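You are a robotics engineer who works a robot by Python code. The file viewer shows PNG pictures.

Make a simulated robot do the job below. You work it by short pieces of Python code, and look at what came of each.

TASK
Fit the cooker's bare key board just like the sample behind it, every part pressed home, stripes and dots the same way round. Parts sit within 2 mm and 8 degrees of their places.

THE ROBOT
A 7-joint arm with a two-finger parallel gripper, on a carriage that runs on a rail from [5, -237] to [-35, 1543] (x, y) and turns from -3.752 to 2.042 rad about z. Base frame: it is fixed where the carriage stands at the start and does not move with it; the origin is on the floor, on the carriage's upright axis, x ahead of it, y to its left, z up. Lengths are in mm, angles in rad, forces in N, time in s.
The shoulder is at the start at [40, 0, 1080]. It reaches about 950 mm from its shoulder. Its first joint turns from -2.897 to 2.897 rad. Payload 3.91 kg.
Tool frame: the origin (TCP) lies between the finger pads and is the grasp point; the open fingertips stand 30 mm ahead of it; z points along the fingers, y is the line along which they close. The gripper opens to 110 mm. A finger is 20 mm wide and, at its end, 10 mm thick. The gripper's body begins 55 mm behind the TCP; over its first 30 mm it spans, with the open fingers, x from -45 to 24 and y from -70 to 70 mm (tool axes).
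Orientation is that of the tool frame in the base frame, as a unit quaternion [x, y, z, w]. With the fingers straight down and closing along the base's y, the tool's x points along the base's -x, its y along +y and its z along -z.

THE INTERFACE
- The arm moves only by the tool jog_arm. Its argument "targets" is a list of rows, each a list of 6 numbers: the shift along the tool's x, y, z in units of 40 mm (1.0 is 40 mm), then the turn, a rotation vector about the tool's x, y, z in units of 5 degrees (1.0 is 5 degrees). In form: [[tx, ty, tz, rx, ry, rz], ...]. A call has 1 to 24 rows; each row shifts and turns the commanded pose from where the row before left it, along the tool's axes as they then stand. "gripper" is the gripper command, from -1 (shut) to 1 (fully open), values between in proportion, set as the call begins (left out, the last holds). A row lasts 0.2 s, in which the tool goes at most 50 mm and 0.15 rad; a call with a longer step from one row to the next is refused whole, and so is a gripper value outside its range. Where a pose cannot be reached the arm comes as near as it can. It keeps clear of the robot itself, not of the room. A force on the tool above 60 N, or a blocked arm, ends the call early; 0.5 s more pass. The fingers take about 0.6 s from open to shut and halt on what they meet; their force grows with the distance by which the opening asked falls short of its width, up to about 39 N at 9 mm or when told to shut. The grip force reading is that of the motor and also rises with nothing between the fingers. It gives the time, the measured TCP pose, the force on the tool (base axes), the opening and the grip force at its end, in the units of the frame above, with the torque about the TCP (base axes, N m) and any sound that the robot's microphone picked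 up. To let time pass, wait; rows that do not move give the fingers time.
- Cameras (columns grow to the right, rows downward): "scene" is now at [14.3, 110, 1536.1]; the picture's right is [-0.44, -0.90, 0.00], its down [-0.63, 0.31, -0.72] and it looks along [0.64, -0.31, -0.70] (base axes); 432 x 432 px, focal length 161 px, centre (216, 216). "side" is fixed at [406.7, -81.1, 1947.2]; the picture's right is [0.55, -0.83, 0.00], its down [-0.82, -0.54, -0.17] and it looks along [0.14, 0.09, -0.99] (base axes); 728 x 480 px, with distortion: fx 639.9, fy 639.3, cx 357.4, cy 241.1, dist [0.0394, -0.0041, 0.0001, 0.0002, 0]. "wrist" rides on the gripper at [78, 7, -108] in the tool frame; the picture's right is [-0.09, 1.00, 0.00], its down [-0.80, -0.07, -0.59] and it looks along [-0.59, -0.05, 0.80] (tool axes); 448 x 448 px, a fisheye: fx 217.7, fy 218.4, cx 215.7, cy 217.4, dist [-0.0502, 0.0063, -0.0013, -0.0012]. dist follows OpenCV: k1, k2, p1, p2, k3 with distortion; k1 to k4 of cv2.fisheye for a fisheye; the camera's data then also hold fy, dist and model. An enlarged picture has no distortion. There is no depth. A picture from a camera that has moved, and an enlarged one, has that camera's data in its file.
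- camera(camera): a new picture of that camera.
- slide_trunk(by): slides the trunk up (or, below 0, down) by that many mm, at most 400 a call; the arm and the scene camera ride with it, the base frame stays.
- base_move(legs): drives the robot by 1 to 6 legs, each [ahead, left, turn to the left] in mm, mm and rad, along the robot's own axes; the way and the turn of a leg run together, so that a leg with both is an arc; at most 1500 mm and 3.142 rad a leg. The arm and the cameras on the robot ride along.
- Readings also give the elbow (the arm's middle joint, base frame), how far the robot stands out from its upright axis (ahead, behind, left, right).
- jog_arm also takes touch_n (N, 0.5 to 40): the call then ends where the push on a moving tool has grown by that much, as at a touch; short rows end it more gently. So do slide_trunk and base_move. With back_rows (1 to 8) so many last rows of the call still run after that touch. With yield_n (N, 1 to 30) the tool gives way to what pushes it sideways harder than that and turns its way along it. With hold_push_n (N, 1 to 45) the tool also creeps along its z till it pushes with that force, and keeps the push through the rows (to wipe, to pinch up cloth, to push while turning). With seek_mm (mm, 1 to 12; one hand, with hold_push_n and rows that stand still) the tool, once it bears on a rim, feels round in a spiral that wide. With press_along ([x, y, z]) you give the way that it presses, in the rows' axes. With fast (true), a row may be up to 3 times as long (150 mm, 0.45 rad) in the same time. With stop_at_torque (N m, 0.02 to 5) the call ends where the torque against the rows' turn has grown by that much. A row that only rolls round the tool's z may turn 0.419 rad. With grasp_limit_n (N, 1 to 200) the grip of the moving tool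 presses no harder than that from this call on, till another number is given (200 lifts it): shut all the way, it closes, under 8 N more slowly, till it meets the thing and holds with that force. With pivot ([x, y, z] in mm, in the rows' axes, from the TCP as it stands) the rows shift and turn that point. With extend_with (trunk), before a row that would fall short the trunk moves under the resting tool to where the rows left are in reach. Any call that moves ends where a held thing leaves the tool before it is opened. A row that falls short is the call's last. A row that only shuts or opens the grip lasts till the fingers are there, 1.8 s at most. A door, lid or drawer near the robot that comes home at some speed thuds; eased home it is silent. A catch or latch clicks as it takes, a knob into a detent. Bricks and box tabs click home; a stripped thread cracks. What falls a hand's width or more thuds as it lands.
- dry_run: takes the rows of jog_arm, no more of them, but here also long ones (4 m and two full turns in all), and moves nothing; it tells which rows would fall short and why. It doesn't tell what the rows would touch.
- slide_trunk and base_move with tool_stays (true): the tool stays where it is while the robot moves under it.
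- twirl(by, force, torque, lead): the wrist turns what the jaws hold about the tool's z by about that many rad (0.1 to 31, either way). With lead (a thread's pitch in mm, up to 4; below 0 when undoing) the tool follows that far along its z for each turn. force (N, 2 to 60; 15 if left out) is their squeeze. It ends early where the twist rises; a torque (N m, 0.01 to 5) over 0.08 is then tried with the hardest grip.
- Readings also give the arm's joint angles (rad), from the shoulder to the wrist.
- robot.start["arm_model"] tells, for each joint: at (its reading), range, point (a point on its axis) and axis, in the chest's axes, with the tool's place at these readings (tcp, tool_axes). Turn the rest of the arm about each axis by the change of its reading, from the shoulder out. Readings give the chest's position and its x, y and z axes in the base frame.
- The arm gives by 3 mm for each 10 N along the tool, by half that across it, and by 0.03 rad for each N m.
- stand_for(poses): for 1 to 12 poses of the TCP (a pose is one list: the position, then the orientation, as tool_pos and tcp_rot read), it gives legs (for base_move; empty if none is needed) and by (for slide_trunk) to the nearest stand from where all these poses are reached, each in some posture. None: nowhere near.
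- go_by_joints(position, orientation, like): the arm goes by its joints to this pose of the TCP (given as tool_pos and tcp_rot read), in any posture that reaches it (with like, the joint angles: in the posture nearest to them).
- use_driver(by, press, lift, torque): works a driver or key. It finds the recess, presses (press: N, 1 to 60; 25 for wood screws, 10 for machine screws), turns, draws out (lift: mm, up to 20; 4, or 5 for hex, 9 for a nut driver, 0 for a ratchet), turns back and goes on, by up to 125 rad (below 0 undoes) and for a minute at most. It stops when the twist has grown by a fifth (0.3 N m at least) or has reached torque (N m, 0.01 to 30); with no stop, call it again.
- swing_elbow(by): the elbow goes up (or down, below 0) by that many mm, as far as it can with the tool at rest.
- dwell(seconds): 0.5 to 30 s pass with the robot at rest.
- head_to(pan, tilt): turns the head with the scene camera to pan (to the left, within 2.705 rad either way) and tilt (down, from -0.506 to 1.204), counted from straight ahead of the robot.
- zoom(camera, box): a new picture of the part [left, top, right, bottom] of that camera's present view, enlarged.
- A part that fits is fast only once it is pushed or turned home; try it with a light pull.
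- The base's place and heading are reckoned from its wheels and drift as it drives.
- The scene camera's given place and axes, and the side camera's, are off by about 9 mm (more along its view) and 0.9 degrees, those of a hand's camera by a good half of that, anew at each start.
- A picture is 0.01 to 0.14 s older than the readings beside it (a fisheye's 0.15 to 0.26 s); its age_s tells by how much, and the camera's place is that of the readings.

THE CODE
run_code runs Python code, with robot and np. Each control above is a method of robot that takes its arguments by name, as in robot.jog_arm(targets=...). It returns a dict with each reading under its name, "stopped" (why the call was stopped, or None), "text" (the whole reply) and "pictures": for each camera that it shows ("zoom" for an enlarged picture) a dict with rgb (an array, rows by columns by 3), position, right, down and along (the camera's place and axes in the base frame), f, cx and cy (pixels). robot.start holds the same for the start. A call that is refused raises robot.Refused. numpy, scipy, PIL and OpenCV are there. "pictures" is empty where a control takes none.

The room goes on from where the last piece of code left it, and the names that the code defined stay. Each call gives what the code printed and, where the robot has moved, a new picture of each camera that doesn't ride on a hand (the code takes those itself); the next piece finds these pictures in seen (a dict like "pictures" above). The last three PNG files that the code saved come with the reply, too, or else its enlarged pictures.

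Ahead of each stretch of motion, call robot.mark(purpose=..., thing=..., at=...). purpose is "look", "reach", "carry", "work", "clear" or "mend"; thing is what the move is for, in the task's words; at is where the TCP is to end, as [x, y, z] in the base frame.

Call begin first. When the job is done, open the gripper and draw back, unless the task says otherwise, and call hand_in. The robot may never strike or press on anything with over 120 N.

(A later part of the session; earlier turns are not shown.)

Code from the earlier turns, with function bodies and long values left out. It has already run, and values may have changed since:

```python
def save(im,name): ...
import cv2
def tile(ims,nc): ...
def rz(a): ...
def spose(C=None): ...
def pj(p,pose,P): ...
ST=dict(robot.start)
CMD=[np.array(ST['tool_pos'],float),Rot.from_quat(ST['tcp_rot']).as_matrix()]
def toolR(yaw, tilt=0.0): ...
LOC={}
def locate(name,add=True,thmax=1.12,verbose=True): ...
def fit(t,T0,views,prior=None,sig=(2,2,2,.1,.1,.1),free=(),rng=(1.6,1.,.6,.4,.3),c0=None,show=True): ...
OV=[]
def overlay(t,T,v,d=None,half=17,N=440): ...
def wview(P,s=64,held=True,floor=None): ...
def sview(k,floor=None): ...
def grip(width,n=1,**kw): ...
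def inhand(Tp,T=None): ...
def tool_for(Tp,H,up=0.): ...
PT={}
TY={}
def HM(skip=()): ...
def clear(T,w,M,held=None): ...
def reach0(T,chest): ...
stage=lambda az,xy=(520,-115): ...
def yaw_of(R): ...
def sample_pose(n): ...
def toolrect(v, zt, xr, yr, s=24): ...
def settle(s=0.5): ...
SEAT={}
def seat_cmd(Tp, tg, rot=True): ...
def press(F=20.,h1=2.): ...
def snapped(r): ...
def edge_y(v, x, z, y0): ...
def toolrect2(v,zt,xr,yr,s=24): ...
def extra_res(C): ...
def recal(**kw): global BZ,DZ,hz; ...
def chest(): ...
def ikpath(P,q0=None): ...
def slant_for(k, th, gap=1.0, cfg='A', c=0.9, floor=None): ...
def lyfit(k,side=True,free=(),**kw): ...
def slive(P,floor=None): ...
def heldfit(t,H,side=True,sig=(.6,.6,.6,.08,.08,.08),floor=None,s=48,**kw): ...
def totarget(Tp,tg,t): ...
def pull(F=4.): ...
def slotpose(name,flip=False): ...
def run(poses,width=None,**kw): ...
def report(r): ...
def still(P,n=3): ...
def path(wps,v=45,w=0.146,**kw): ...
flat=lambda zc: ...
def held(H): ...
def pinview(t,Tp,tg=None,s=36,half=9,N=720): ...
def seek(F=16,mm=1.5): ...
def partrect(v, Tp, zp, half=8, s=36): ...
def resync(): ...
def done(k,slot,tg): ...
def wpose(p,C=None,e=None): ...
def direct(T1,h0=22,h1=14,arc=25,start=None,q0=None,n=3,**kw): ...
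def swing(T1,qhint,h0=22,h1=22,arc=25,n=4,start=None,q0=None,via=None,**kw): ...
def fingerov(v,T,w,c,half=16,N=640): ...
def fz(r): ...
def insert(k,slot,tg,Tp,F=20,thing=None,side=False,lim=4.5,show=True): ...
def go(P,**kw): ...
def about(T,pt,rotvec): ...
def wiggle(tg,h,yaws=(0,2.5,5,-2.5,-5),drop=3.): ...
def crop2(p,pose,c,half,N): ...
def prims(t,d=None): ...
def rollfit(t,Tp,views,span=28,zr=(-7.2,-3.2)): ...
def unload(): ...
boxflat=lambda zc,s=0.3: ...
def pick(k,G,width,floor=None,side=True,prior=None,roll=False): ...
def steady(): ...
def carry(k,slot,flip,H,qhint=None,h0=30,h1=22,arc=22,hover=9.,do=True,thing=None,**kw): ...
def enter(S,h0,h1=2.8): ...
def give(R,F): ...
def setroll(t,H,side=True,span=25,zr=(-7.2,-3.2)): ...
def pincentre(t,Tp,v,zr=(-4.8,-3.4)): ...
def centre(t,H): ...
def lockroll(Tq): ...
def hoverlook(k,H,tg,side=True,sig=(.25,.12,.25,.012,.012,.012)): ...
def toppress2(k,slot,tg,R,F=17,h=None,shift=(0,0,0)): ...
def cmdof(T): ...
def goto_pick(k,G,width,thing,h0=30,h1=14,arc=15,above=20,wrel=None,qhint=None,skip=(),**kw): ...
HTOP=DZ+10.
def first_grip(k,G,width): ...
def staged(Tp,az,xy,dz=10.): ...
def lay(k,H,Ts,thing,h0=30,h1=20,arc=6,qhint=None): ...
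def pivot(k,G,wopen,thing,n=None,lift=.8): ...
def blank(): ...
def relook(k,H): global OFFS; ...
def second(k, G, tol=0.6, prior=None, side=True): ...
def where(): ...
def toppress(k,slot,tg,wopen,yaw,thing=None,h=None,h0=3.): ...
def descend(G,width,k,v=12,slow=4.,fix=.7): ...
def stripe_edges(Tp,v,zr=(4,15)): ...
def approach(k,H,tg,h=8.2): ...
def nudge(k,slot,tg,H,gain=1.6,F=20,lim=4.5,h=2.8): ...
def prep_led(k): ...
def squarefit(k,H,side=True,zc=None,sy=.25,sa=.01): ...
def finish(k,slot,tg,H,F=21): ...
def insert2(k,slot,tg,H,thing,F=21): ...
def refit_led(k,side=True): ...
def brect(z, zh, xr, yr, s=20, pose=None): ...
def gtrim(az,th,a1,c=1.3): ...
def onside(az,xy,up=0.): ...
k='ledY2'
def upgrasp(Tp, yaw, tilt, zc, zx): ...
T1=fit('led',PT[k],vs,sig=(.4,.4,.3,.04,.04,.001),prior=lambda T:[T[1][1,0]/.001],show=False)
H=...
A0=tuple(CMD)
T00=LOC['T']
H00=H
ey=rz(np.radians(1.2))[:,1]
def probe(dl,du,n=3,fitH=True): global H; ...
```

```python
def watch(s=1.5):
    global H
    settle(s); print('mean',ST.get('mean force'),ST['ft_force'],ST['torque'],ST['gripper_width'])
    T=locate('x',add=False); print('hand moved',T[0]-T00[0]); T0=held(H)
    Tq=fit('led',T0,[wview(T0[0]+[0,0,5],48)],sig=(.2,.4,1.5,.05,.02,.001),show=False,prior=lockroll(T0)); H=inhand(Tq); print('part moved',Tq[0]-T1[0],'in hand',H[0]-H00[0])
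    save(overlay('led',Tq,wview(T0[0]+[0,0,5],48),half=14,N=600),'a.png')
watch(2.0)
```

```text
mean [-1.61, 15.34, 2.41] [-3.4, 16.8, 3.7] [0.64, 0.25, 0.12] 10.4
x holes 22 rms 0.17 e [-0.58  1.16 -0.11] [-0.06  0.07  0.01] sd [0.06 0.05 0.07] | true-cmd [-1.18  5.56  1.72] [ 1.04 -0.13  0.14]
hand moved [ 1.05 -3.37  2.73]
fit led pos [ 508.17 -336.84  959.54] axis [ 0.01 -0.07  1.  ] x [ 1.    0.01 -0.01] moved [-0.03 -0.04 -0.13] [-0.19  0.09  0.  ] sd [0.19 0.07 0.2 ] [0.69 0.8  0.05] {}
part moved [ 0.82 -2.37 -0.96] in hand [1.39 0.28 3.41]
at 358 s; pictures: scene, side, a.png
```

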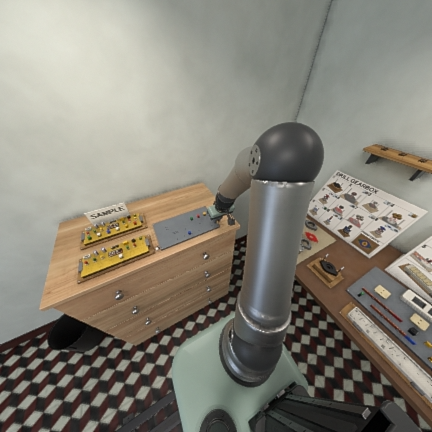

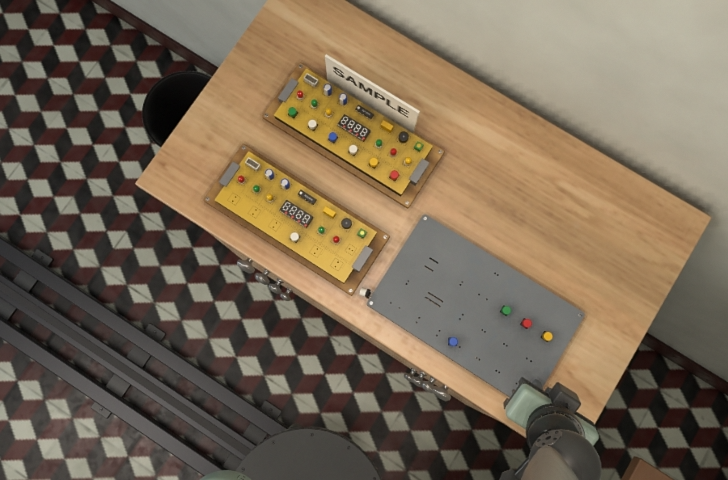

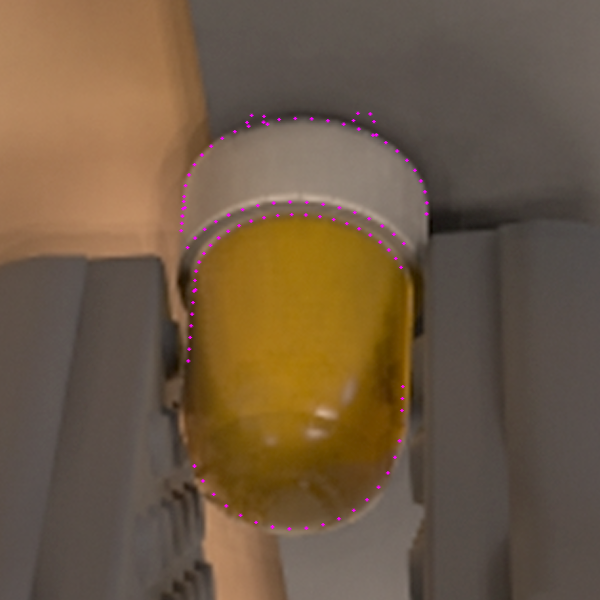

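```python
a=CMD[0].copy(); dl=np.r_[np.linspace(.8,2.8,4),np.linspace(3.0,7.0,20)]
r=run([(a-ey*d+[0,0,.5*d/7],A0[1]) for d in dl]); watch(.5)
```

```text
t 363.4 d_cmd [-0.2  8.4  3. ] F [-1.4, 21.1, 5.7] w 8.3 q [ 0.63  0.32  0.3   2.1   0.16  0.42 -0.52]  
mean [-0.95, 20.41, 6.36] [-0.9, 20.2, 5.9] [0.83, -0.03, 0.03] 8.3
x holes 22 rms 0.15 e [-1.3   1.1  -0.54] [-0.12  0.11  0.01] sd [0.06 0.05 0.07] | true-cmd [-1.16  7.93  2.68] [ 1.57 -0.19  0.32]
hand moved [ 1.21 -7.99  4.19]
fit led pos [ 508.25 -340.85  958.89] axis [ 0.01 -0.09  1.  ] x [ 1.    0.01 -0.01] moved [-0.06  0.19 -2.14] [0.55 0.37 0.  ] sd [0.2  0.09 0.21] [0.85 0.79 0.05] {}
part moved [ 0.9  -6.37 -1.61] in hand [2.23 0.5  5.37]
at 364 s; pictures: scene, side, a.png
```

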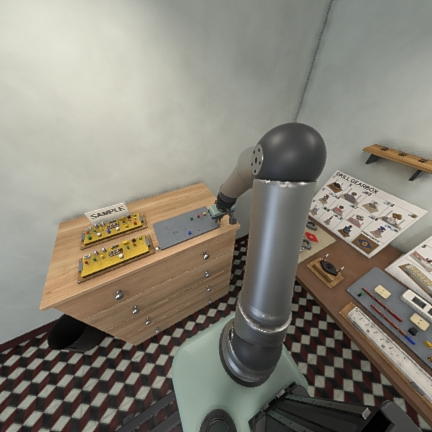

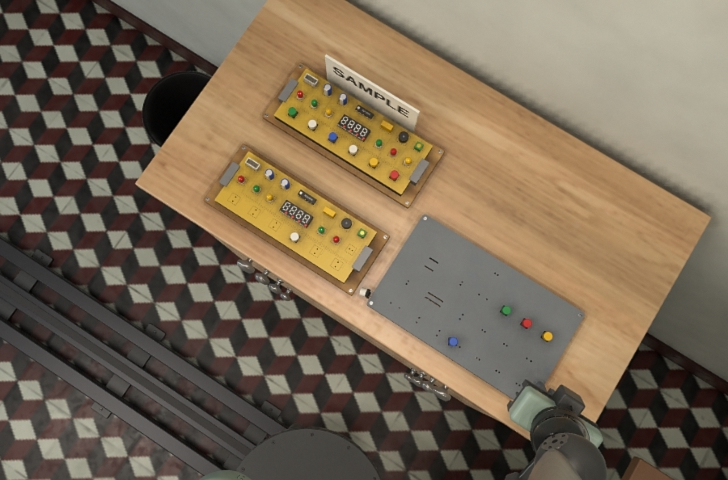

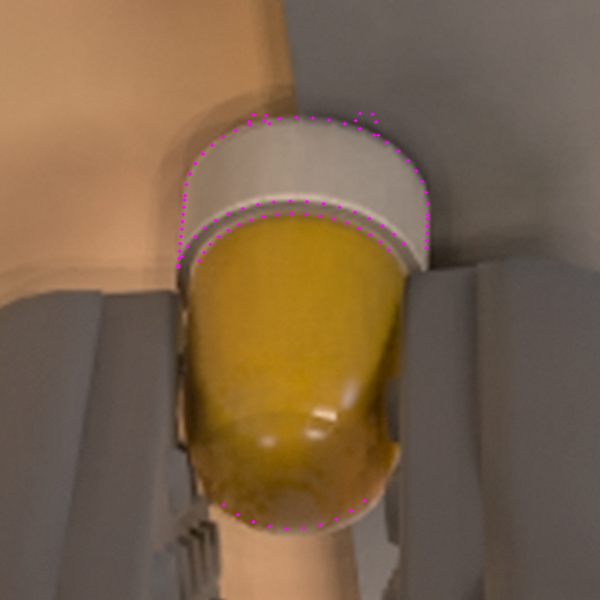

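```python
a=CMD[0].copy()
r=run([(a-ey*2.5*t+[0,0,5.*t],A0[1]) for t in (.2,.4,.6,.8,1,1,1)]); watch(.5)
```

```text
t 365.4 d_cmd [-0.1  9.8 -1.5] F [1.4, 22.1, -4.9] w 8.3 q [ 0.64  0.32  0.3   2.1   0.16  0.42 -0.52]  mean force: [1.28, 21.29, -5.53]
mean [1.54, 21.35, -5.2] [0.7, 22.1, -5.3] [0.86, -0.07, 0.0] 8.3
x holes 22 rms 0.15 e [-0.31  0.74 -0.29] [-0.13 -0.02 -0.07] sd [0.06 0.05 0.07] | true-cmd [-1.14  9.64 -2.44] [ 1.77 -0.1   0.32]
hand moved [ 1.29 -8.79  4.07]
fit led pos [ 508.23 -341.48  958.76] axis [ 0.02 -0.09  1.  ] x [ 1.    0.01 -0.02] moved [-0.02  0.03 -0.01] [-0.    0.13  0.  ] sd [0.19 0.09 0.21] [0.89 0.75 0.05] {}
part moved [ 0.87 -7.   -1.74] in hand [2.27 0.53 5.37]
at 366 s; pictures: scene, side, a.png
```

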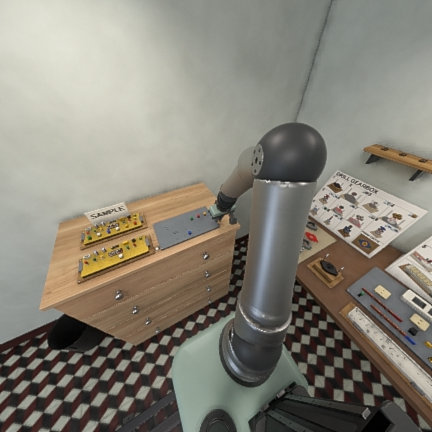

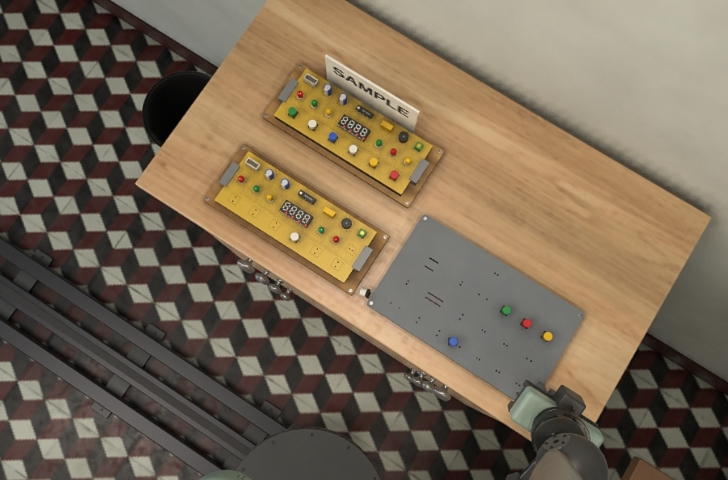

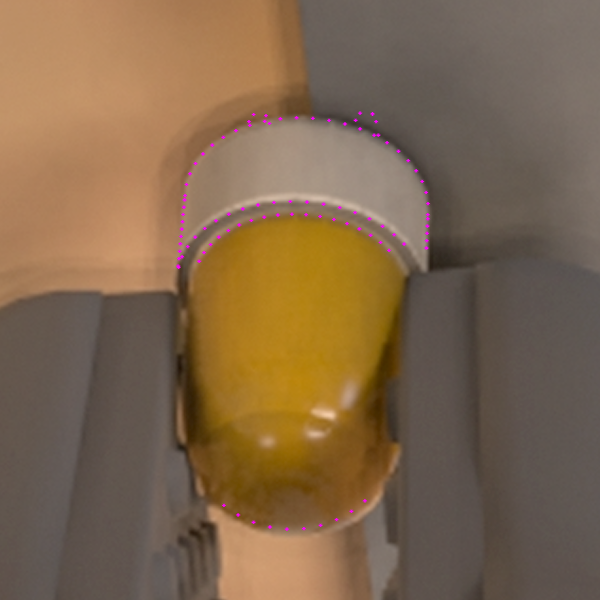

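```python
a=CMD[0].copy()
r=run([(a-ey*2.4*t,A0[1]) for t in np.linspace(0,1,21)[1:]]); watch(.5)
```

```text
t 370.4 d_cmd [ 0.2 -0.6 -0.6] F [0.1, -0.2, 1.5] w 8.4 q [ 0.61  0.32  0.26  2.1   0.12  0.42 -0.49]  
mean [-0.12, 0.01, -0.18] [0.3, -0.1, -0.9] [0.0, -0.03, 0.0] 8.4
x holes 22 rms 0.13 e [-1.59  0.57 -0.24] [-0.05  0.01  0.05] sd [0.07 0.05 0.08] | true-cmd [-2.16 -0.24 -0.59] [-0.09 -0.05 -0.14]
hand moved [  0.32 -21.07   5.92]
fit led pos [ 507.19 -355.31  960.34] axis [ 0.02 -0.04  1.  ] x [ 1.    0.   -0.02] moved [-0.03 -0.1  -0.22] [-1.25  0.12  0.01] sd [0.2  0.09 0.21] [0.88 0.82 0.05] {}
part moved [ -0.16 -20.84  -0.16] in hand [2.39 0.24 5.57]
at 371 s; pictures: scene, side, a.png
```

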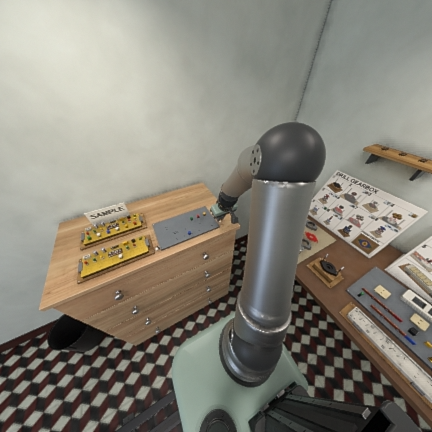

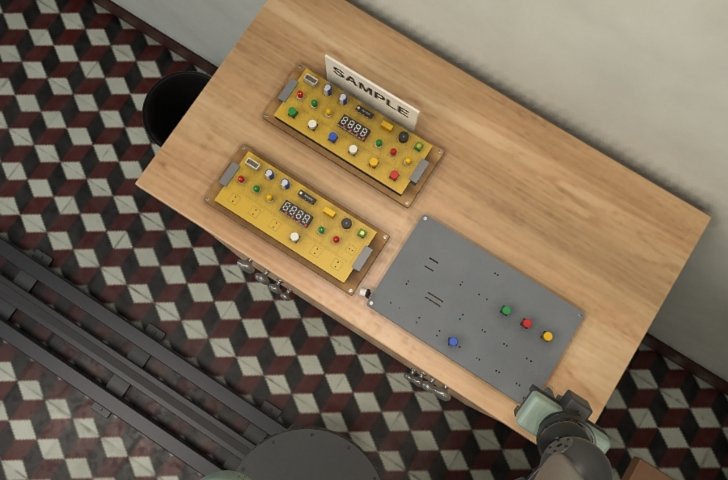

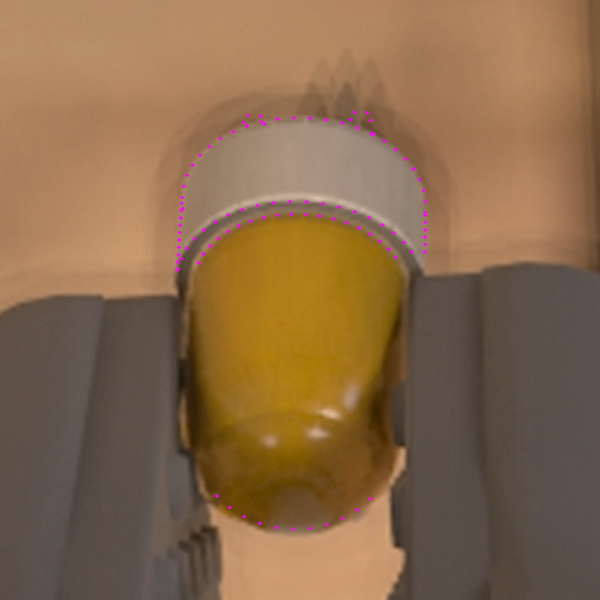

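```python
Tq=held(H); ray=Tq[0]-LOC['pose'][0]; ray/=np.linalg.norm(ray); Tq=(Tq[0]-ray*1.0,Tq[1]@rz(np.radians(45))); H=inhand(Tq); print(H, Tq[1][:,1])
sp=spose()[0]
for xy,yaw,tl in [((530,-200),-50,-30),((530,-230),-50,-30),((530,-230),-55,-35),((530,-170),-55,-38)]:
    R=toolR(yaw,tl); Rp=R@H[1]; Tp=(np.array([xy[0],xy[1],HTOP+48]),Rp); L=tool_for(Tp,H); d=sp-Tp[0]; d/=np.linalg.norm(d)
    dt=L[1].T@d; o=H[0]; cam=np.array([78,7,-108.]); t=(cam-o)@dt
    print(xy,yaw,tl,'view angle',np.degrees(np.arccos(d@Rp[:,2])).round(0),'ray past the hand camera',(o+dt*t-cam).round(0),reach0(L,chest()))
I=tool_for(slotpose('lY2'),H); print(I[1][:,2],clear(I,14,HM([k])),reach0(I,chest())); blank()
```

```text
(array([10.77,  0.3 , 36.18]), array([[-0.68,  0.64, -0.36],
       [ 0.69,  0.72, -0.04],
       [ 0.23, -0.28, -0.93]])) [-0.71  0.71  0.04]
(530, -200) -50 -30 view angle 62.0 ray past the hand camera [32. -9. 28.] (array([0.17, 0.62, 0.  , 1.5 , 0.33, 1.44, 0.58]), np.float64(3.9238469609566043e-13))
(530, -230) -50 -30 view angle 63.0 ray past the hand camera [34. -6. 31.] (array([0.23, 0.64, 0.  , 1.47, 0.31, 1.47, 0.55]), np.float64(1.0190169511711842e-12))
(530, -230) -55 -35 view angle 68.0 ray past the hand camera [40. -8. 43.] (array([0.26, 0.67, 0.  , 1.46, 0.38, 1.51, 0.58]), np.float64(6.657098901323964e-13))
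(530, -170) -55 -38 view angle 68.0 ray past the hand camera [ 40. -14.  44.] (array([0.17, 0.66, 0.  , 1.49, 0.45, 1.5 , 0.64]), np.float64(1.4626676465127486e-12))
[ 0.24 -0.27 -0.93] {'fing': 3.9, 'body': 64.4, 'motor': 91.2, 'cam': 105.1, 'wrist': 115.0} (array([-0.56,  0.49, -0.  ,  1.76, -0.48,  0.89,  1.6 ]), np.float64(2.0263215670564972e-13))
at 371 s; pictures: a.png
```

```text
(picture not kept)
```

```python
R=toolR(-52,-32); Tp=(np.array([530,-190,HTOP+46]),R@H[1]); L=cmdof(tool_for(Tp,H))
robot.mark(purpose='look',thing="yellow LED's pins, on the way to the board",at=list(map(float,L[0])))
P=direct(L,h0=30,h1=0,arc=4,v1=2,acc=9); go(P,skip=[k],held=('led',H)); settle(); locate('x',add=False)
T0=held(H); c=T0[0]+T0[1]@[0,0,3]; vs=[wview(c,52),slive(c)]
save(np.hstack([overlay('led',T0,v,half=16,N=700) for v in vs]),'a.png')
```

```text
direct 14 err 0.0 max step [0.06 0.05 0.03 0.07 0.04 0.12 0.14] end [0.28 0.64 0.15 1.5  0.29 1.43 0.67]
rows 17 clear {'fing': (20.7, 0.0), 'body': (92.5, 0.0), 'motor': (81.8, 13.7), 'cam': (170.7, 0.0), 'wrist': (131.1, 10.7), 'part': (10.1, 0.0)}
t 374.3 d_cmd [-0.2 -0.  -1.2] F [-0.2, 1.1, 0.0] w 8.4 q [0.26 0.64 0.14 1.5  0.3  1.43 0.66]  mean force: [0.41, 0.19, -0.23]
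x holes 19 rms 0.16 e [-0.33  0.63 -0.19] [ 0.1   0.04 -0.01] sd [0.2  0.08 0.04] | true-cmd [-0.91 -0.44 -0.16] [-0.29 -0.15  0.15]
at 375 s; pictures: scene, side, a.png
```

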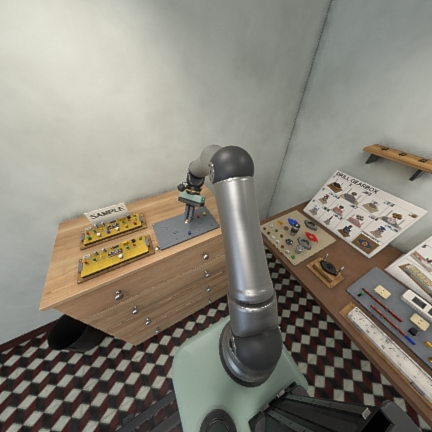

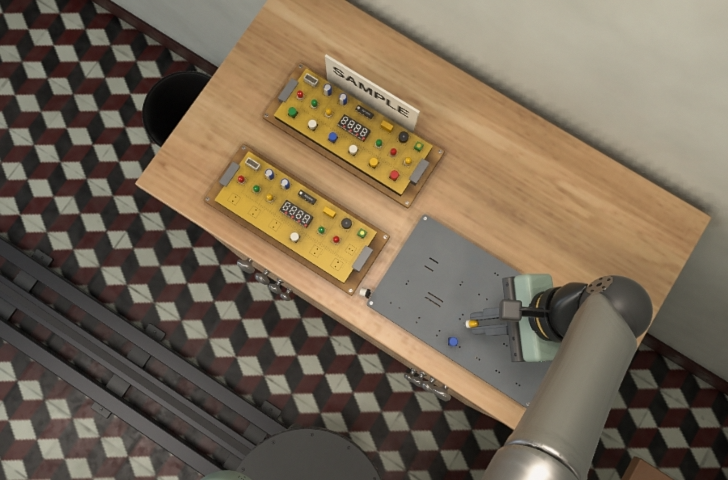

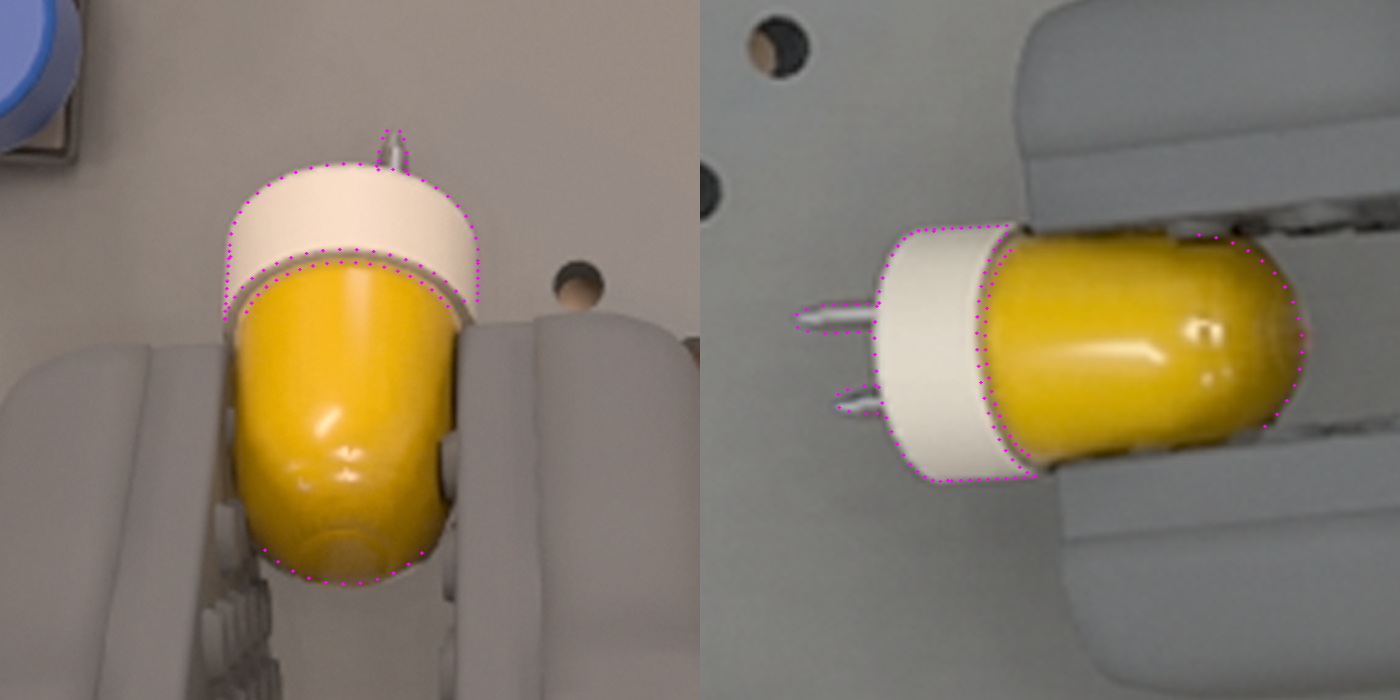

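```python
Tq,H=heldfit('led',H,side=True,prior=lockroll(T0),show=False,rng=(.5,.4,.3),sig=(.5,.5,.5,.03,.03,.03))
a=rollfit('led',Tq,[vs[1]],span=15,zr=(-7.2,-4.6)); o=list(OV)
H=(H[0],H[1]@rz(np.radians(np.clip(a,-4,4))))
tg=carry(k,'lY2',0,H,qhint=[-0.56,0.49,0,1.76,-0.48,0.89,1.6],h0=0,arc=6,thing='yellow LED')
Tq,H2=hoverlook(k,H,tg,side=False)
save(tile(o+OV+[pinview('led',held(H),tg,s=40,half=10,N=440)],4),'a.png')
```

```text
fit led pos [ 530.98 -191.06 1006.42] axis [ 0.47 -0.65  0.6 ] x [ 0.82  0.07 -0.56] moved [ 0.07 -0.01  0.13] [-0.1   0.39  0.5 ] sd [0.05 0.05 0.22] [0.74 0.57 0.35] {}
in hand [10.82  0.25 36.04] change [ 0.05 -0.05 -0.14] [ 0.57  0.16 -0.23] corners along the part [5.93, 13.18]
roll ['best -7.0 (-7.0..-6.5) ncc 0.94'] joint -7.0
swing 12 err 0.0 max step [0.11 0.03 0.01 0.05 0.11 0.08 0.12] end [-0.53  0.46  0.03  1.78 -0.5   0.86  1.55]
seat clear {'fing': 3.0, 'body': 65.7, 'motor': 92.9, 'cam': 112.4, 'wrist': 115.5}
rows 15 clear {'fing': (14.0, 11.7), 'body': (75.1, 11.7), 'motor': (82.9, 0.0), 'cam': (121.7, 11.7), 'wrist': (124.8, 11.7), 'part': (4.3, 11.7)}
t 377.9 d_cmd [-0.3 -0.  -0.9] F [0.0, -0.2, 0.0] w 8.4 q [-0.52  0.46  0.04  1.79 -0.51  0.86  1.56]  mean force: [-0.14, 0.22, -0.35]
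x holes 22 rms 0.21 e [ 0.2   0.29 -0.04] [ 0.06 -0.02 -0.11] sd [0.06 0.02 0.06] | true-cmd [-2.14  0.3  -0.48] [-0.17  0.14 -0.06]
as gripped: tips to target [[1.86, -0.07, -8.83], [1.85, -0.07, -8.81]] turn [ 0.17 -0.14  0.06]
fit led pos [529.06  14.24 982.79] axis [0. 0. 1.] x [ 1.    0.02 -0.  ] moved [-0.06 -0.03  0.05] [ 0.08  0.07 -0.  ] sd [0.13 0.14 0.17] [0.54 0.56 0.11] {}
in hand [10.84  0.2  35.98] change [ 0.02 -0.06 -0.06] [-0.02  0.11  0.  ] corners along the part [5.88, 13.16]
tips to target [[1.94, -0.06, -8.88], [1.93, -0.06, -8.87]] turn [ 0.09 -0.21  0.06]
at 378 s; pictures: scene, side, a.png
```

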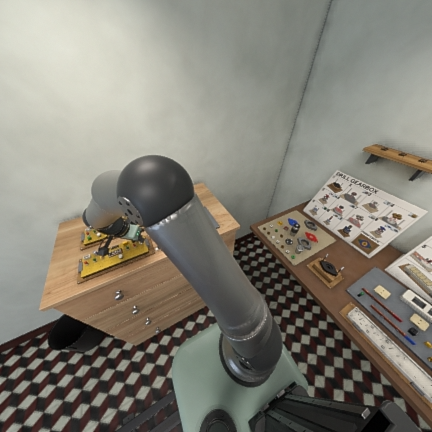

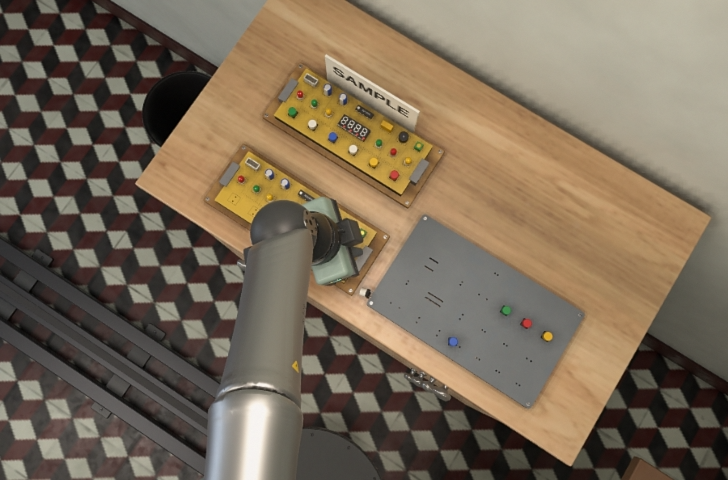

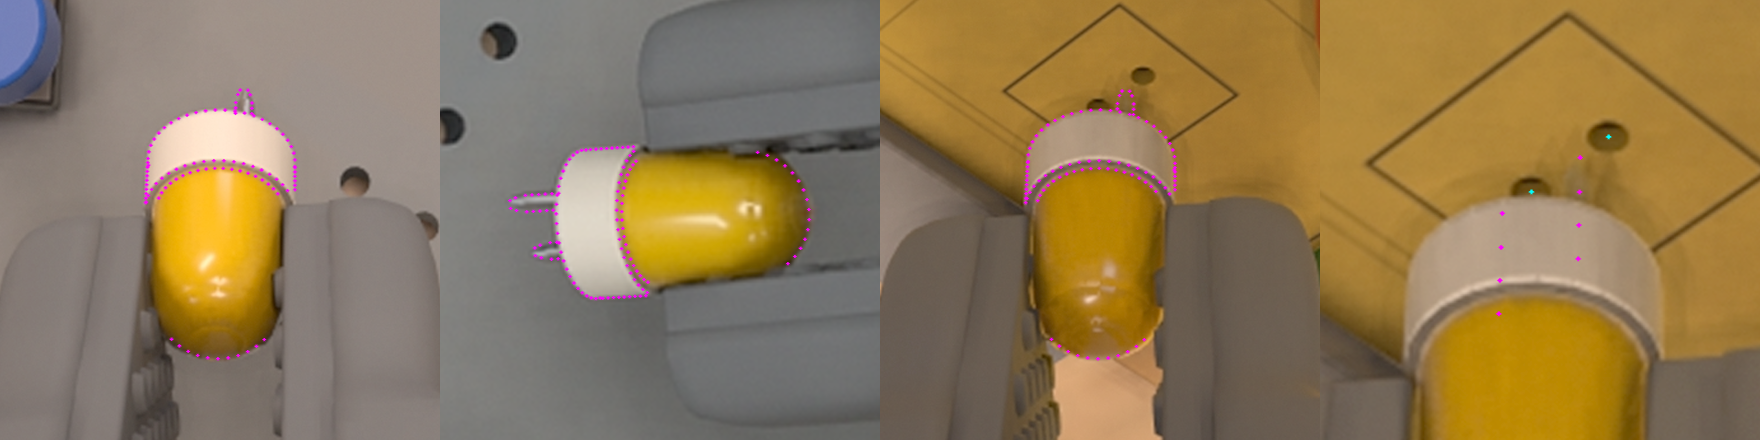

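```python
v=vs[1]; Tl=(v['tool'][0]+v['tool'][1]@H[0],v['tool'][1]@H[1]); d=v['pose'][0]-Tl[0]; d/=np.linalg.norm(d); e=np.cross(Tl[1][:,2],d); e/=np.linalg.norm(e); f=np.cross(d,e)
s=70; jj,ii=np.meshgrid(np.arange(700),np.arange(560)); c0=Tl[0]+Tl[1]@[0,0,-5]
X=c0+((jj-350)/s)[...,None]*e-((ii-280)/s)[...,None]*(-f); uv=pj(v['p'],v['pose'],X.reshape(-1,3)).reshape(560,700,2).astype(np.float32)-.5
im=cv2.remap(v['p']['rgb'],uv[...,0],uv[...,1],cv2.INTER_CUBIC); im=np.clip((im.astype(float)-60)*1.6,0,255).astype(np.uint8)
for a_,col in((4,(255,0,0)),(0,(255,0,255)),(-3,(0,255,0))):
    for s_ in(-1,1):
        for z in(-6.1,-5,-4):
            P=Tl[0]+Tl[1]@rz(np.radians(a_))@[0,2.5*s_,z]-c0; cv2.circle(im,(int(350+P@e*s),int(280+P@f*s)),2,col,-1)
save(im,'a.png')
```

```text
at 378 s; pictures: a.png
```

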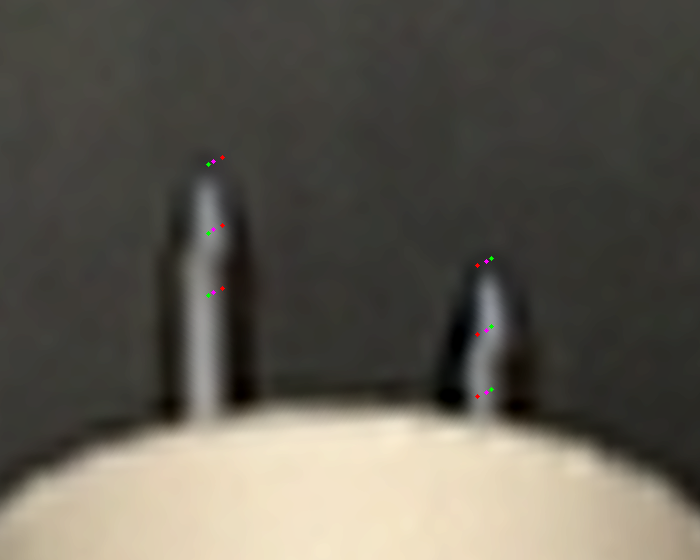

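```python
H=((H[0]+H2[0])/2+[0,-.08,0],H[1]@rz(np.radians(-2.2))); Tp=approach(k,H,tg); ok=insert2(k,'lY2',tg,H,'yellow LED'); print(ok)
```

```text
t 379.3 d_cmd [-0.9  0.4 -1.9] F [0.7, 0.4, -0.2] w 8.4 q [-0.51  0.46  0.05  1.8  -0.51  0.84  1.52]  mean force: [0.08, 0.09, 0.6]
x holes 26 rms 0.19 e [-0.43  0.92 -0.76] [-0.05  0.13  0.05] sd [0.05 0.02 0.05] | true-cmd [-2.22  0.49 -0.95] [-0.02  0.19 -0.07]
tips to target [[0.11, -0.31, -7.72], [0.11, -0.31, -7.73]] turn [-0.15 -0.05  0.01]
t 380.8 d_cmd [-3.1 -1.   1.4] F [0.1, 0.7, 4.9] w 8.4 q [-0.52  0.46  0.04  1.81 -0.52  0.83  1.54]  mean force: [-0.14, 0.69, 4.65]
x holes 26 rms 0.16 e [-0.68  1.34  1.04] [ 0.04  0.05 -0.02] sd [0.05 0.02 0.05] | true-cmd [-2.68 -0.55  2.03] [-0.08 -0.35 -0.13]
tips to target [[0.05, 1.09, -5.81], [0.05, 1.09, -5.8]] turn [0.06 0.54 0.06]
False
at 381 s; pictures: scene, side, a.png
```

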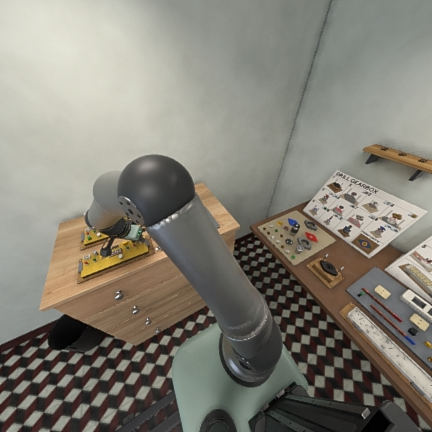

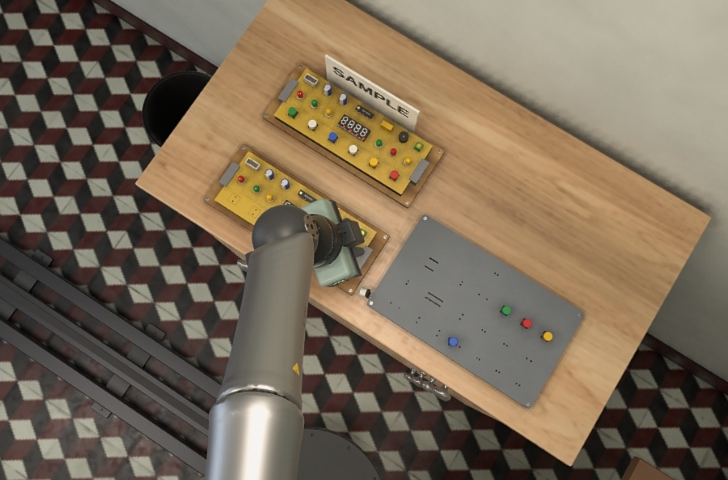

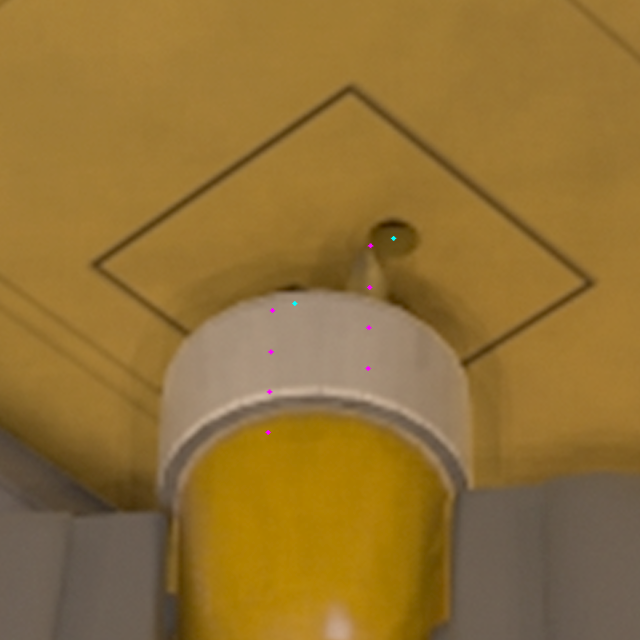

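```python
def nudge2(k,slot,tg,H,gain=1.3,h=2.8,F=21):
    Tq=held(H); d=(tg[0]-Tq[0])*[1,1,0]*gain; S=SEAT['S']; S=(S[0]+d,S[1]); SEAT['S']=S
    r=run([(S[0]+[0,0,z],S[1]) for z in(h+1.5,h+1.2,h+.6,h,h,h)]); locate('x',add=False); Tq=held(H); totarget(Tq,tg,TY[k])
    if Tq[0][2]-tg[0][2]<5.25 and fz(r)<9: return finish(k,slot,tg,H,F)
    save(pinview(TY[k],Tq,tg,s=40,half=12,N=640),'a.png'); return False
print(nudge2(k,'lY2',tg,H))
```

```text
t 382.1 d_cmd [-1.2  0.1  0.1] F [-3.7, -0.1, 4.0] w 8.4 q [-0.52  0.46  0.04  1.8  -0.52  0.83  1.54]  mean force: [-3.54, -0.6, 3.8]
x holes 23 rms 0.12 e [ 0.06 -0.04  0.02] [-0.06  0.11 -0.01] sd [0.06 0.02 0.05] | true-cmd [-2.51 -0.47  0.95] [-0.22  0.02 -0.1 ]
tips to target [[0.02, -0.29, -4.73], [0.02, -0.29, -4.71]] turn [0.2  0.17 0.03]
t 383.2 d_cmd [-2.3  0.9  5.5] F [-4.7, 0.8, 14.4] w 8.4 q [-0.52  0.47  0.04  1.81 -0.53  0.82  1.54]  heard: snap
t 384.1 d_cmd [-1.5  0.4 -3.2] F [-2.0, 1.7, -4.7] w 8.4 q [-0.52  0.47  0.04  1.81 -0.52  0.82  1.54]  mean force: [-1.66, 1.6, -4.15]
x holes 22 rms 0.11 e [-0.76  0.08 -0.85] [ 0.05 -0.01  0.05] sd [0.05 0.02 0.05] | true-cmd [-2.39 -0.67 -2.47] [-0.04  0.04 -0.07]
tips to target [[0.02, -0.32, -0.08], [0.02, -0.32, -0.07]] turn [ 0.03  0.15 -0.  ]
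True
at 384 s; pictures: scene, side, a.png
```

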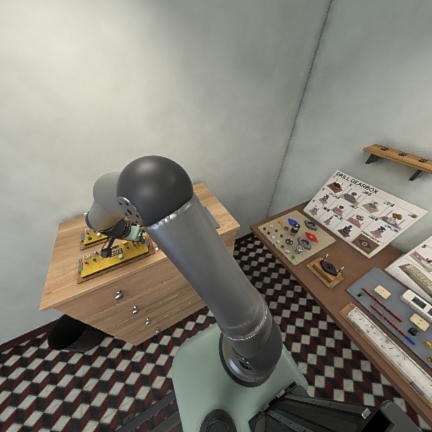

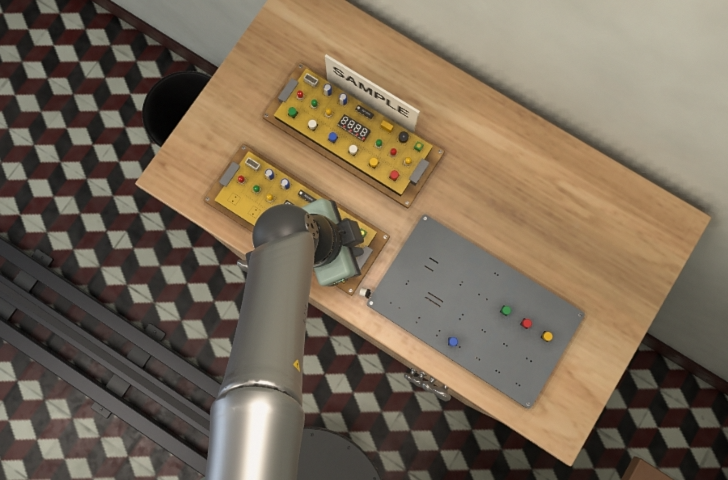

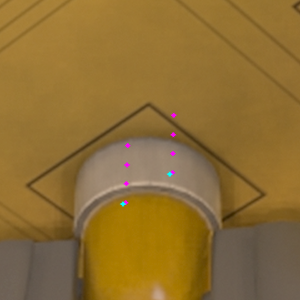

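```python
unload(); k='keyG'; PT[k]=(PT[k][0],rz(np.radians(1.2)))
G=upgrasp(PT[k],1.2,15,3.0,5.0); print(clear(G,20,HM([k])),reach0(G,chest()))
T=goto_pick(k,G,20,'green key',skip=['ledY2'],wrel=14,h0=28,arc=10)
def keyfit(k,extra=(),z0=None):
    vs=[wview(PT[k][0]+[0,0,6],60),sview('n_'+k)]+list(extra)
    PT[k]=fit('key',PT[k],vs,sig=(1,1,.5,.02,.02,.05),rng=(1.,.6,.4,.3)); return PT[k]
T1=keyfit(k)
```

```text
{'fing': 2.7, 'body': 78.6, 'motor': 83.4, 'cam': 108.9, 'wrist': 119.8} (array([ 0.07,  0.43,  0.  ,  1.89,  0.05,  0.56, -0.13]), np.float64(3.777432761382404e-13))
direct 11 err 0.0 max step [0.14 0.03 0.05 0.04 0.07 0.06 0.26] end [ 0.29  0.42  0.27  1.86 -0.15  0.62  0.04]
t 385.7 d_cmd [-0.9 -0.6 -1.7] F [0.0, 0.0, 0.4] w 13.4 q [-0.5   0.42  0.05  1.79 -0.5   0.86  1.47]  
rows 12 clear {'fing': (22.1, 7.0), 'body': (91.3, 0.0), 'motor': (103.6, 8.7), 'cam': (129.1, 8.7), 'wrist': (140.0, 8.7)}
t 388.2 d_cmd [-0.4  0.2 -0.9] F [-0.1, -0.5, 0.4] w 19.6 q [ 0.27  0.42  0.25  1.86 -0.14  0.61  0.02]  mean force: [0.31, 0.26, -0.23]
x holes 22 rms 0.18 e [-0.89  0.46 -0.19] [-0.07 -0.   -0.05] sd [0.07 0.07 0.05] | true-cmd [-1.7  -0.05  0.22] [ 0.   -0.02 -0.2 ]
fit key pos [ 586.21 -233.27  959.8 ] axis [-0.  0.  1.] x [1.   0.01 0.  ] moved [ 0.13 -0.14 -0.3 ] [-0.14 -0.04 -0.88] sd [0.06 0.04 0.12] [0.39 0.42 0.76] {}
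at 389 s; pictures: scene, side, fit.png
```

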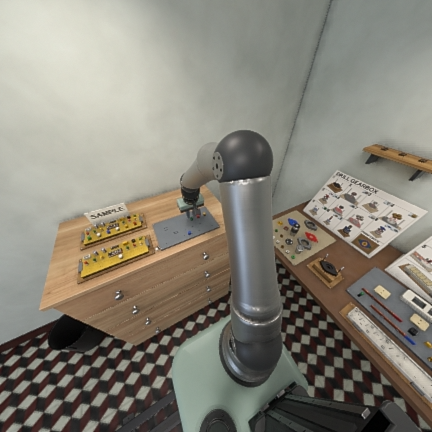

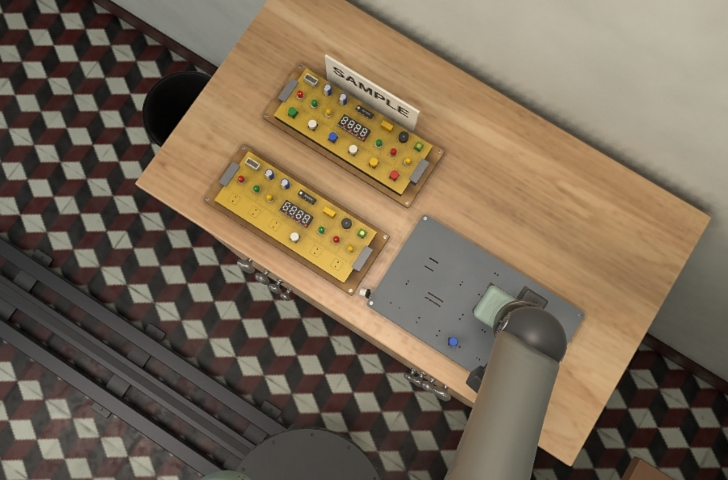

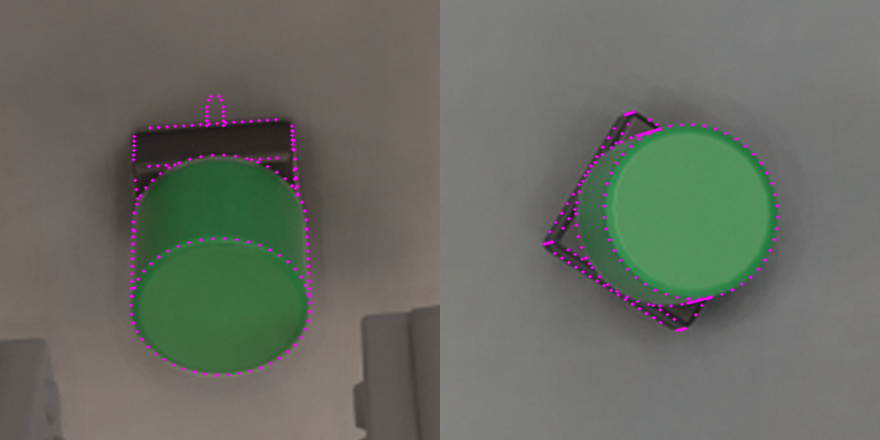

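```python
def takekey(k,G,width=20):
    T1=PT[k]; r=descend(G,width,k,fix=.6); assert not r['stopped']
    grip(0,n=2); T=locate('x',add=False); print('vs plan',T[0]-G[0]); H=inhand(T1); print(H[0])
    Tq,H=heldfit('key',H,side=False,show=False,prior=lambda Q:[(Q[0][2]-T1[0][2])/.12],sig=(.5,.5,.5,.012,.012,.02),rng=(.8,.5,.3)); return H
PT[k]=(T1[0],rz(np.radians(1.0))); G=upgrasp(PT[k],1.2,15,3.0,5.0); H=takekey(k,G); o=list(OV)
tg=carry(k,'kG',0,H,h0=30,arc=14,thing='green key')
Tq,H2=hoverlook(k,H,tg,side=False)
save(tile(o+OV+[pinview('key',held(H),tg,s=40,half=10,N=440),pinview('key',Tq,tg,s=40,half=10,N=440)],4),'a.png')
```

```text
clear at grasp {'fing': 2.4, 'body': 78.3, 'motor': 83.1, 'cam': 108.6, 'wrist': 119.5}
t 390.3 d_cmd [-1.  -0.4 -0.3] F [-0.3, 0.2, -0.1] w 19.6 q [ 0.26  0.45  0.24  1.88 -0.15  0.56  0.02]  
x holes 22 rms 0.19 e [-0.57  0.19 -0.44] [-0.05 -0.09  0.03] sd [0.05 0.05 0.04] | true-cmd [-1.6  -0.43  0.26] [-0.   -0.08  0.09]
off plan [ 0.2  -0.6   0.24]
t 390.8 d_cmd [-0.9 -0.9 -0.1] F [1.1, 0.8, -0.2] w 19.6 q [ 0.26  0.45  0.24  1.88 -0.15  0.56  0.02]  
t 391.6 d_cmd [-0.8 -0.9 -0.1] F [-0.5, 0.1, -0.2] w 11.1 q [ 0.26  0.45  0.24  1.88 -0.15  0.56  0.02]  mean force: [-0.13, 0.21, -0.19]
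x holes 22 rms 0.19 e [-0.99  0.28 -0.78] [-0.04 -0.1   0.04] sd [0.05 0.05 0.04] | true-cmd [-1.85 -0.81  0.12] [ 0.02 -0.05  0.1 ]
vs plan [-0.25 -0.38 -0.14]
[ 3.3   0.34 34.76]
fit key pos [ 586.6  -233.58  959.82] axis [ 0. -0.  1.] x [ 1.    0.02 -0.  ] moved [ 0.42 -0.31  0.01] [ 0.01  0.19 -0.04] sd [0.13 0.17 0.11] [0.64 0.61 1.03] {}
in hand [ 2.92  0.02 34.85] change [-0.38 -0.32  0.09] [-0.01  0.19  0.04] corners along the part [2.82, 8.07]
direct 16 err 0.0 max step [0.09 0.04 0.01 0.06 0.03 0.04 0.11] end [-0.63  0.59  0.25  1.56 -0.44  0.86  1.06]
seat clear {'fing': 2.4, 'body': 88.1, 'motor': 93.8, 'cam': 184.5, 'wrist': 135.2}
rows 19 clear {'fing': (5.5, 0.0), 'body': (80.2, 0.0), 'motor': (94.4, 0.0), 'cam': (111.7, 0.0), 'wrist': (122.5, 0.0), 'part': (-2.0, 0.0)}
t 395.5 d_cmd [-1.5  0.2 -0.8] F [-0.5, 0.3, -0.6] w 11.1 q [-0.64  0.6   0.24  1.56 -0.44  0.85  1.06]  mean force: [-0.07, -0.2, -0.22]
x holes 10 rms 0.13 e [ 0.22  0.72 -0.22] [-0.11  0.   -0.08] sd [0.26 0.07 0.22] | true-cmd [-2.42 -0.6  -0.78] [-0.1  -0.05 -0.1 ]
as gripped: tips to target [[1.99, 0.78, -8.52], [1.99, 0.79, -8.53]] turn [0.1  0.05 0.1 ]
fit key pos [493.77 208.69 982.48] axis [0. 0. 1.] x [ 1.    0.02 -0.  ] moved [0.09 0.01 0.03] [ 0.05  0.13 -0.  ] sd [0.17 0.08 0.18] [0.49 0.53 0.11] {}
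in hand [ 2.85  0.03 34.83] change [-0.08  0.02 -0.01] [-0.05  0.13  0.02] corners along the part [2.77, 8.06]
tips to target [[1.93, 0.75, -8.57], [1.93, 0.77, -8.56]] turn [ 0.05 -0.08  0.1 ]
at 396 s; pictures: scene, side, a.png
```

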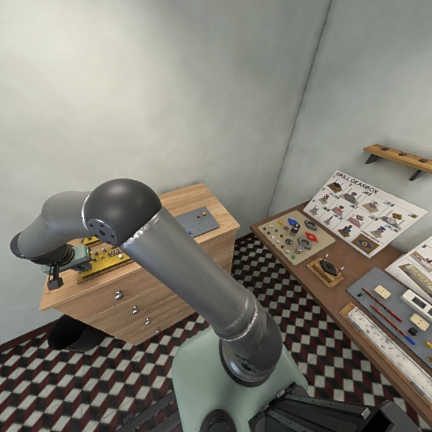

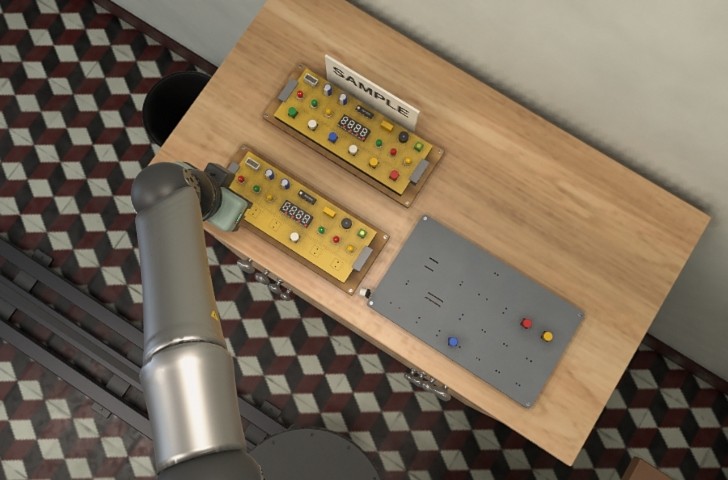

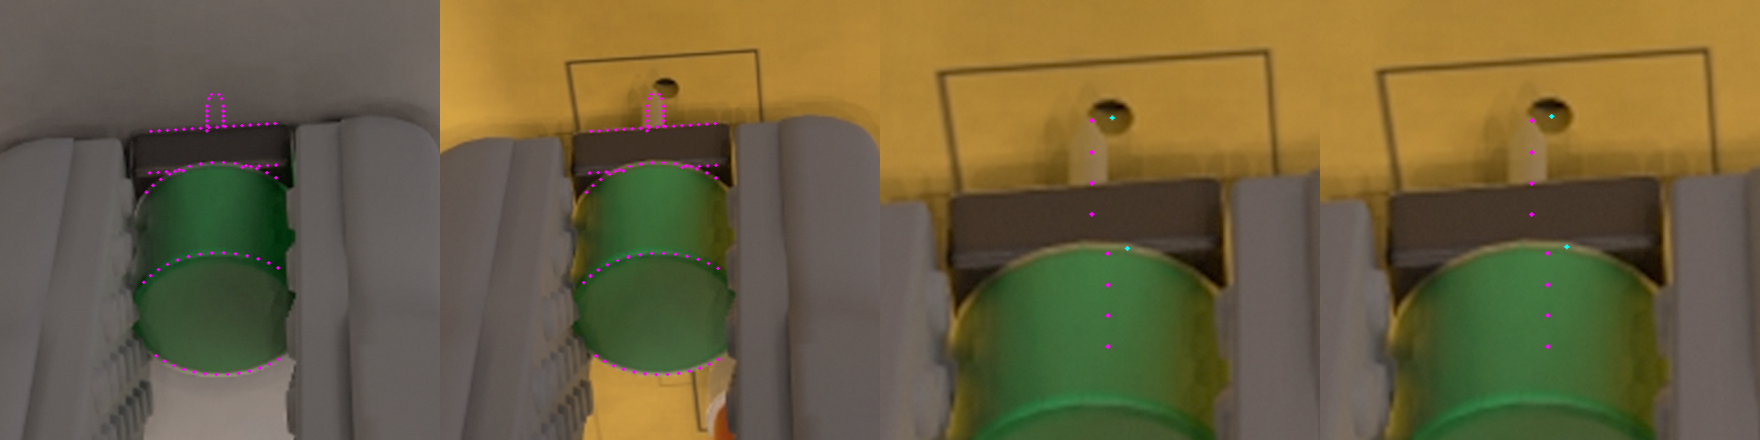

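```python
H=(H2[0]+[0,-.15,0],H2[1]); Tp=approach(k,H,tg); ok=insert2(k,'kG',tg,H,'green key'); print(ok)
```

```text
t 396.9 d_cmd [-2.1 -0.1 -2.1] F [0.4, 0.6, 0.2] w 11.1 q [-0.64  0.6   0.24  1.56 -0.44  0.86  1.06]  mean force: [0.15, -0.11, 0.13]
x holes 10 rms 0.23 e [-0.75 -0.51  0.1 ] [-0.02  0.03 -0.1 ] sd [0.28 0.07 0.23] | true-cmd [-2.57 -0.48 -1.2 ] [-0.15  0.04 -0.2 ]
tips to target [[0.21, -0.08, -7.77], [0.21, -0.07, -7.76]] turn [ 0.04 -0.09  0.1 ]
t 398.4 d_cmd [-2.1 -0.4  0.7] F [0.3, 0.3, 2.6] w 11.1 q [-0.64  0.61  0.24  1.56 -0.44  0.85  1.06]  mean force: [-0.05, 0.04, 2.34]
x holes 9 rms 0.07 e [-1.33  0.15  0.08] [0.07 0.   0.  ] sd [0.28 0.06 0.22] | true-cmd [-1.98 -0.56  0.66] [-0.18  0.13 -0.3 ]
tips to target [[-0.53, 0.11, -4.65], [-0.53, 0.12, -4.64]] turn [ 0.03 -0.08  0.1 ]
t 399.5 d_cmd [-2.7 -0.1  5.7] F [-0.3, -1.2, 13.3] w 11.1 q [-0.64  0.61  0.24  1.57 -0.45  0.83  1.07]  heard: snap
t 400.4 d_cmd [-0.9 -1.  -3.5] F [1.0, -0.6, -5.1] w 11.1 q [-0.64  0.61  0.24  1.56 -0.44  0.84  1.07]  mean force: [1.6, -0.67, -4.95]
x holes 9 rms 0.07 e [ 0.14  0.23 -0.93] [-0.04 -0.    0.07] sd [0.26 0.06 0.22] | true-cmd [-1.81 -0.49 -2.58] [-0.28  0.2  -0.34]
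tips to target [[-0.54, 0.11, -0.22], [-0.54, 0.13, -0.2]] turn [ 0.13 -0.16  0.13]
True
at 400 s; pictures: scene, side, a.png
```

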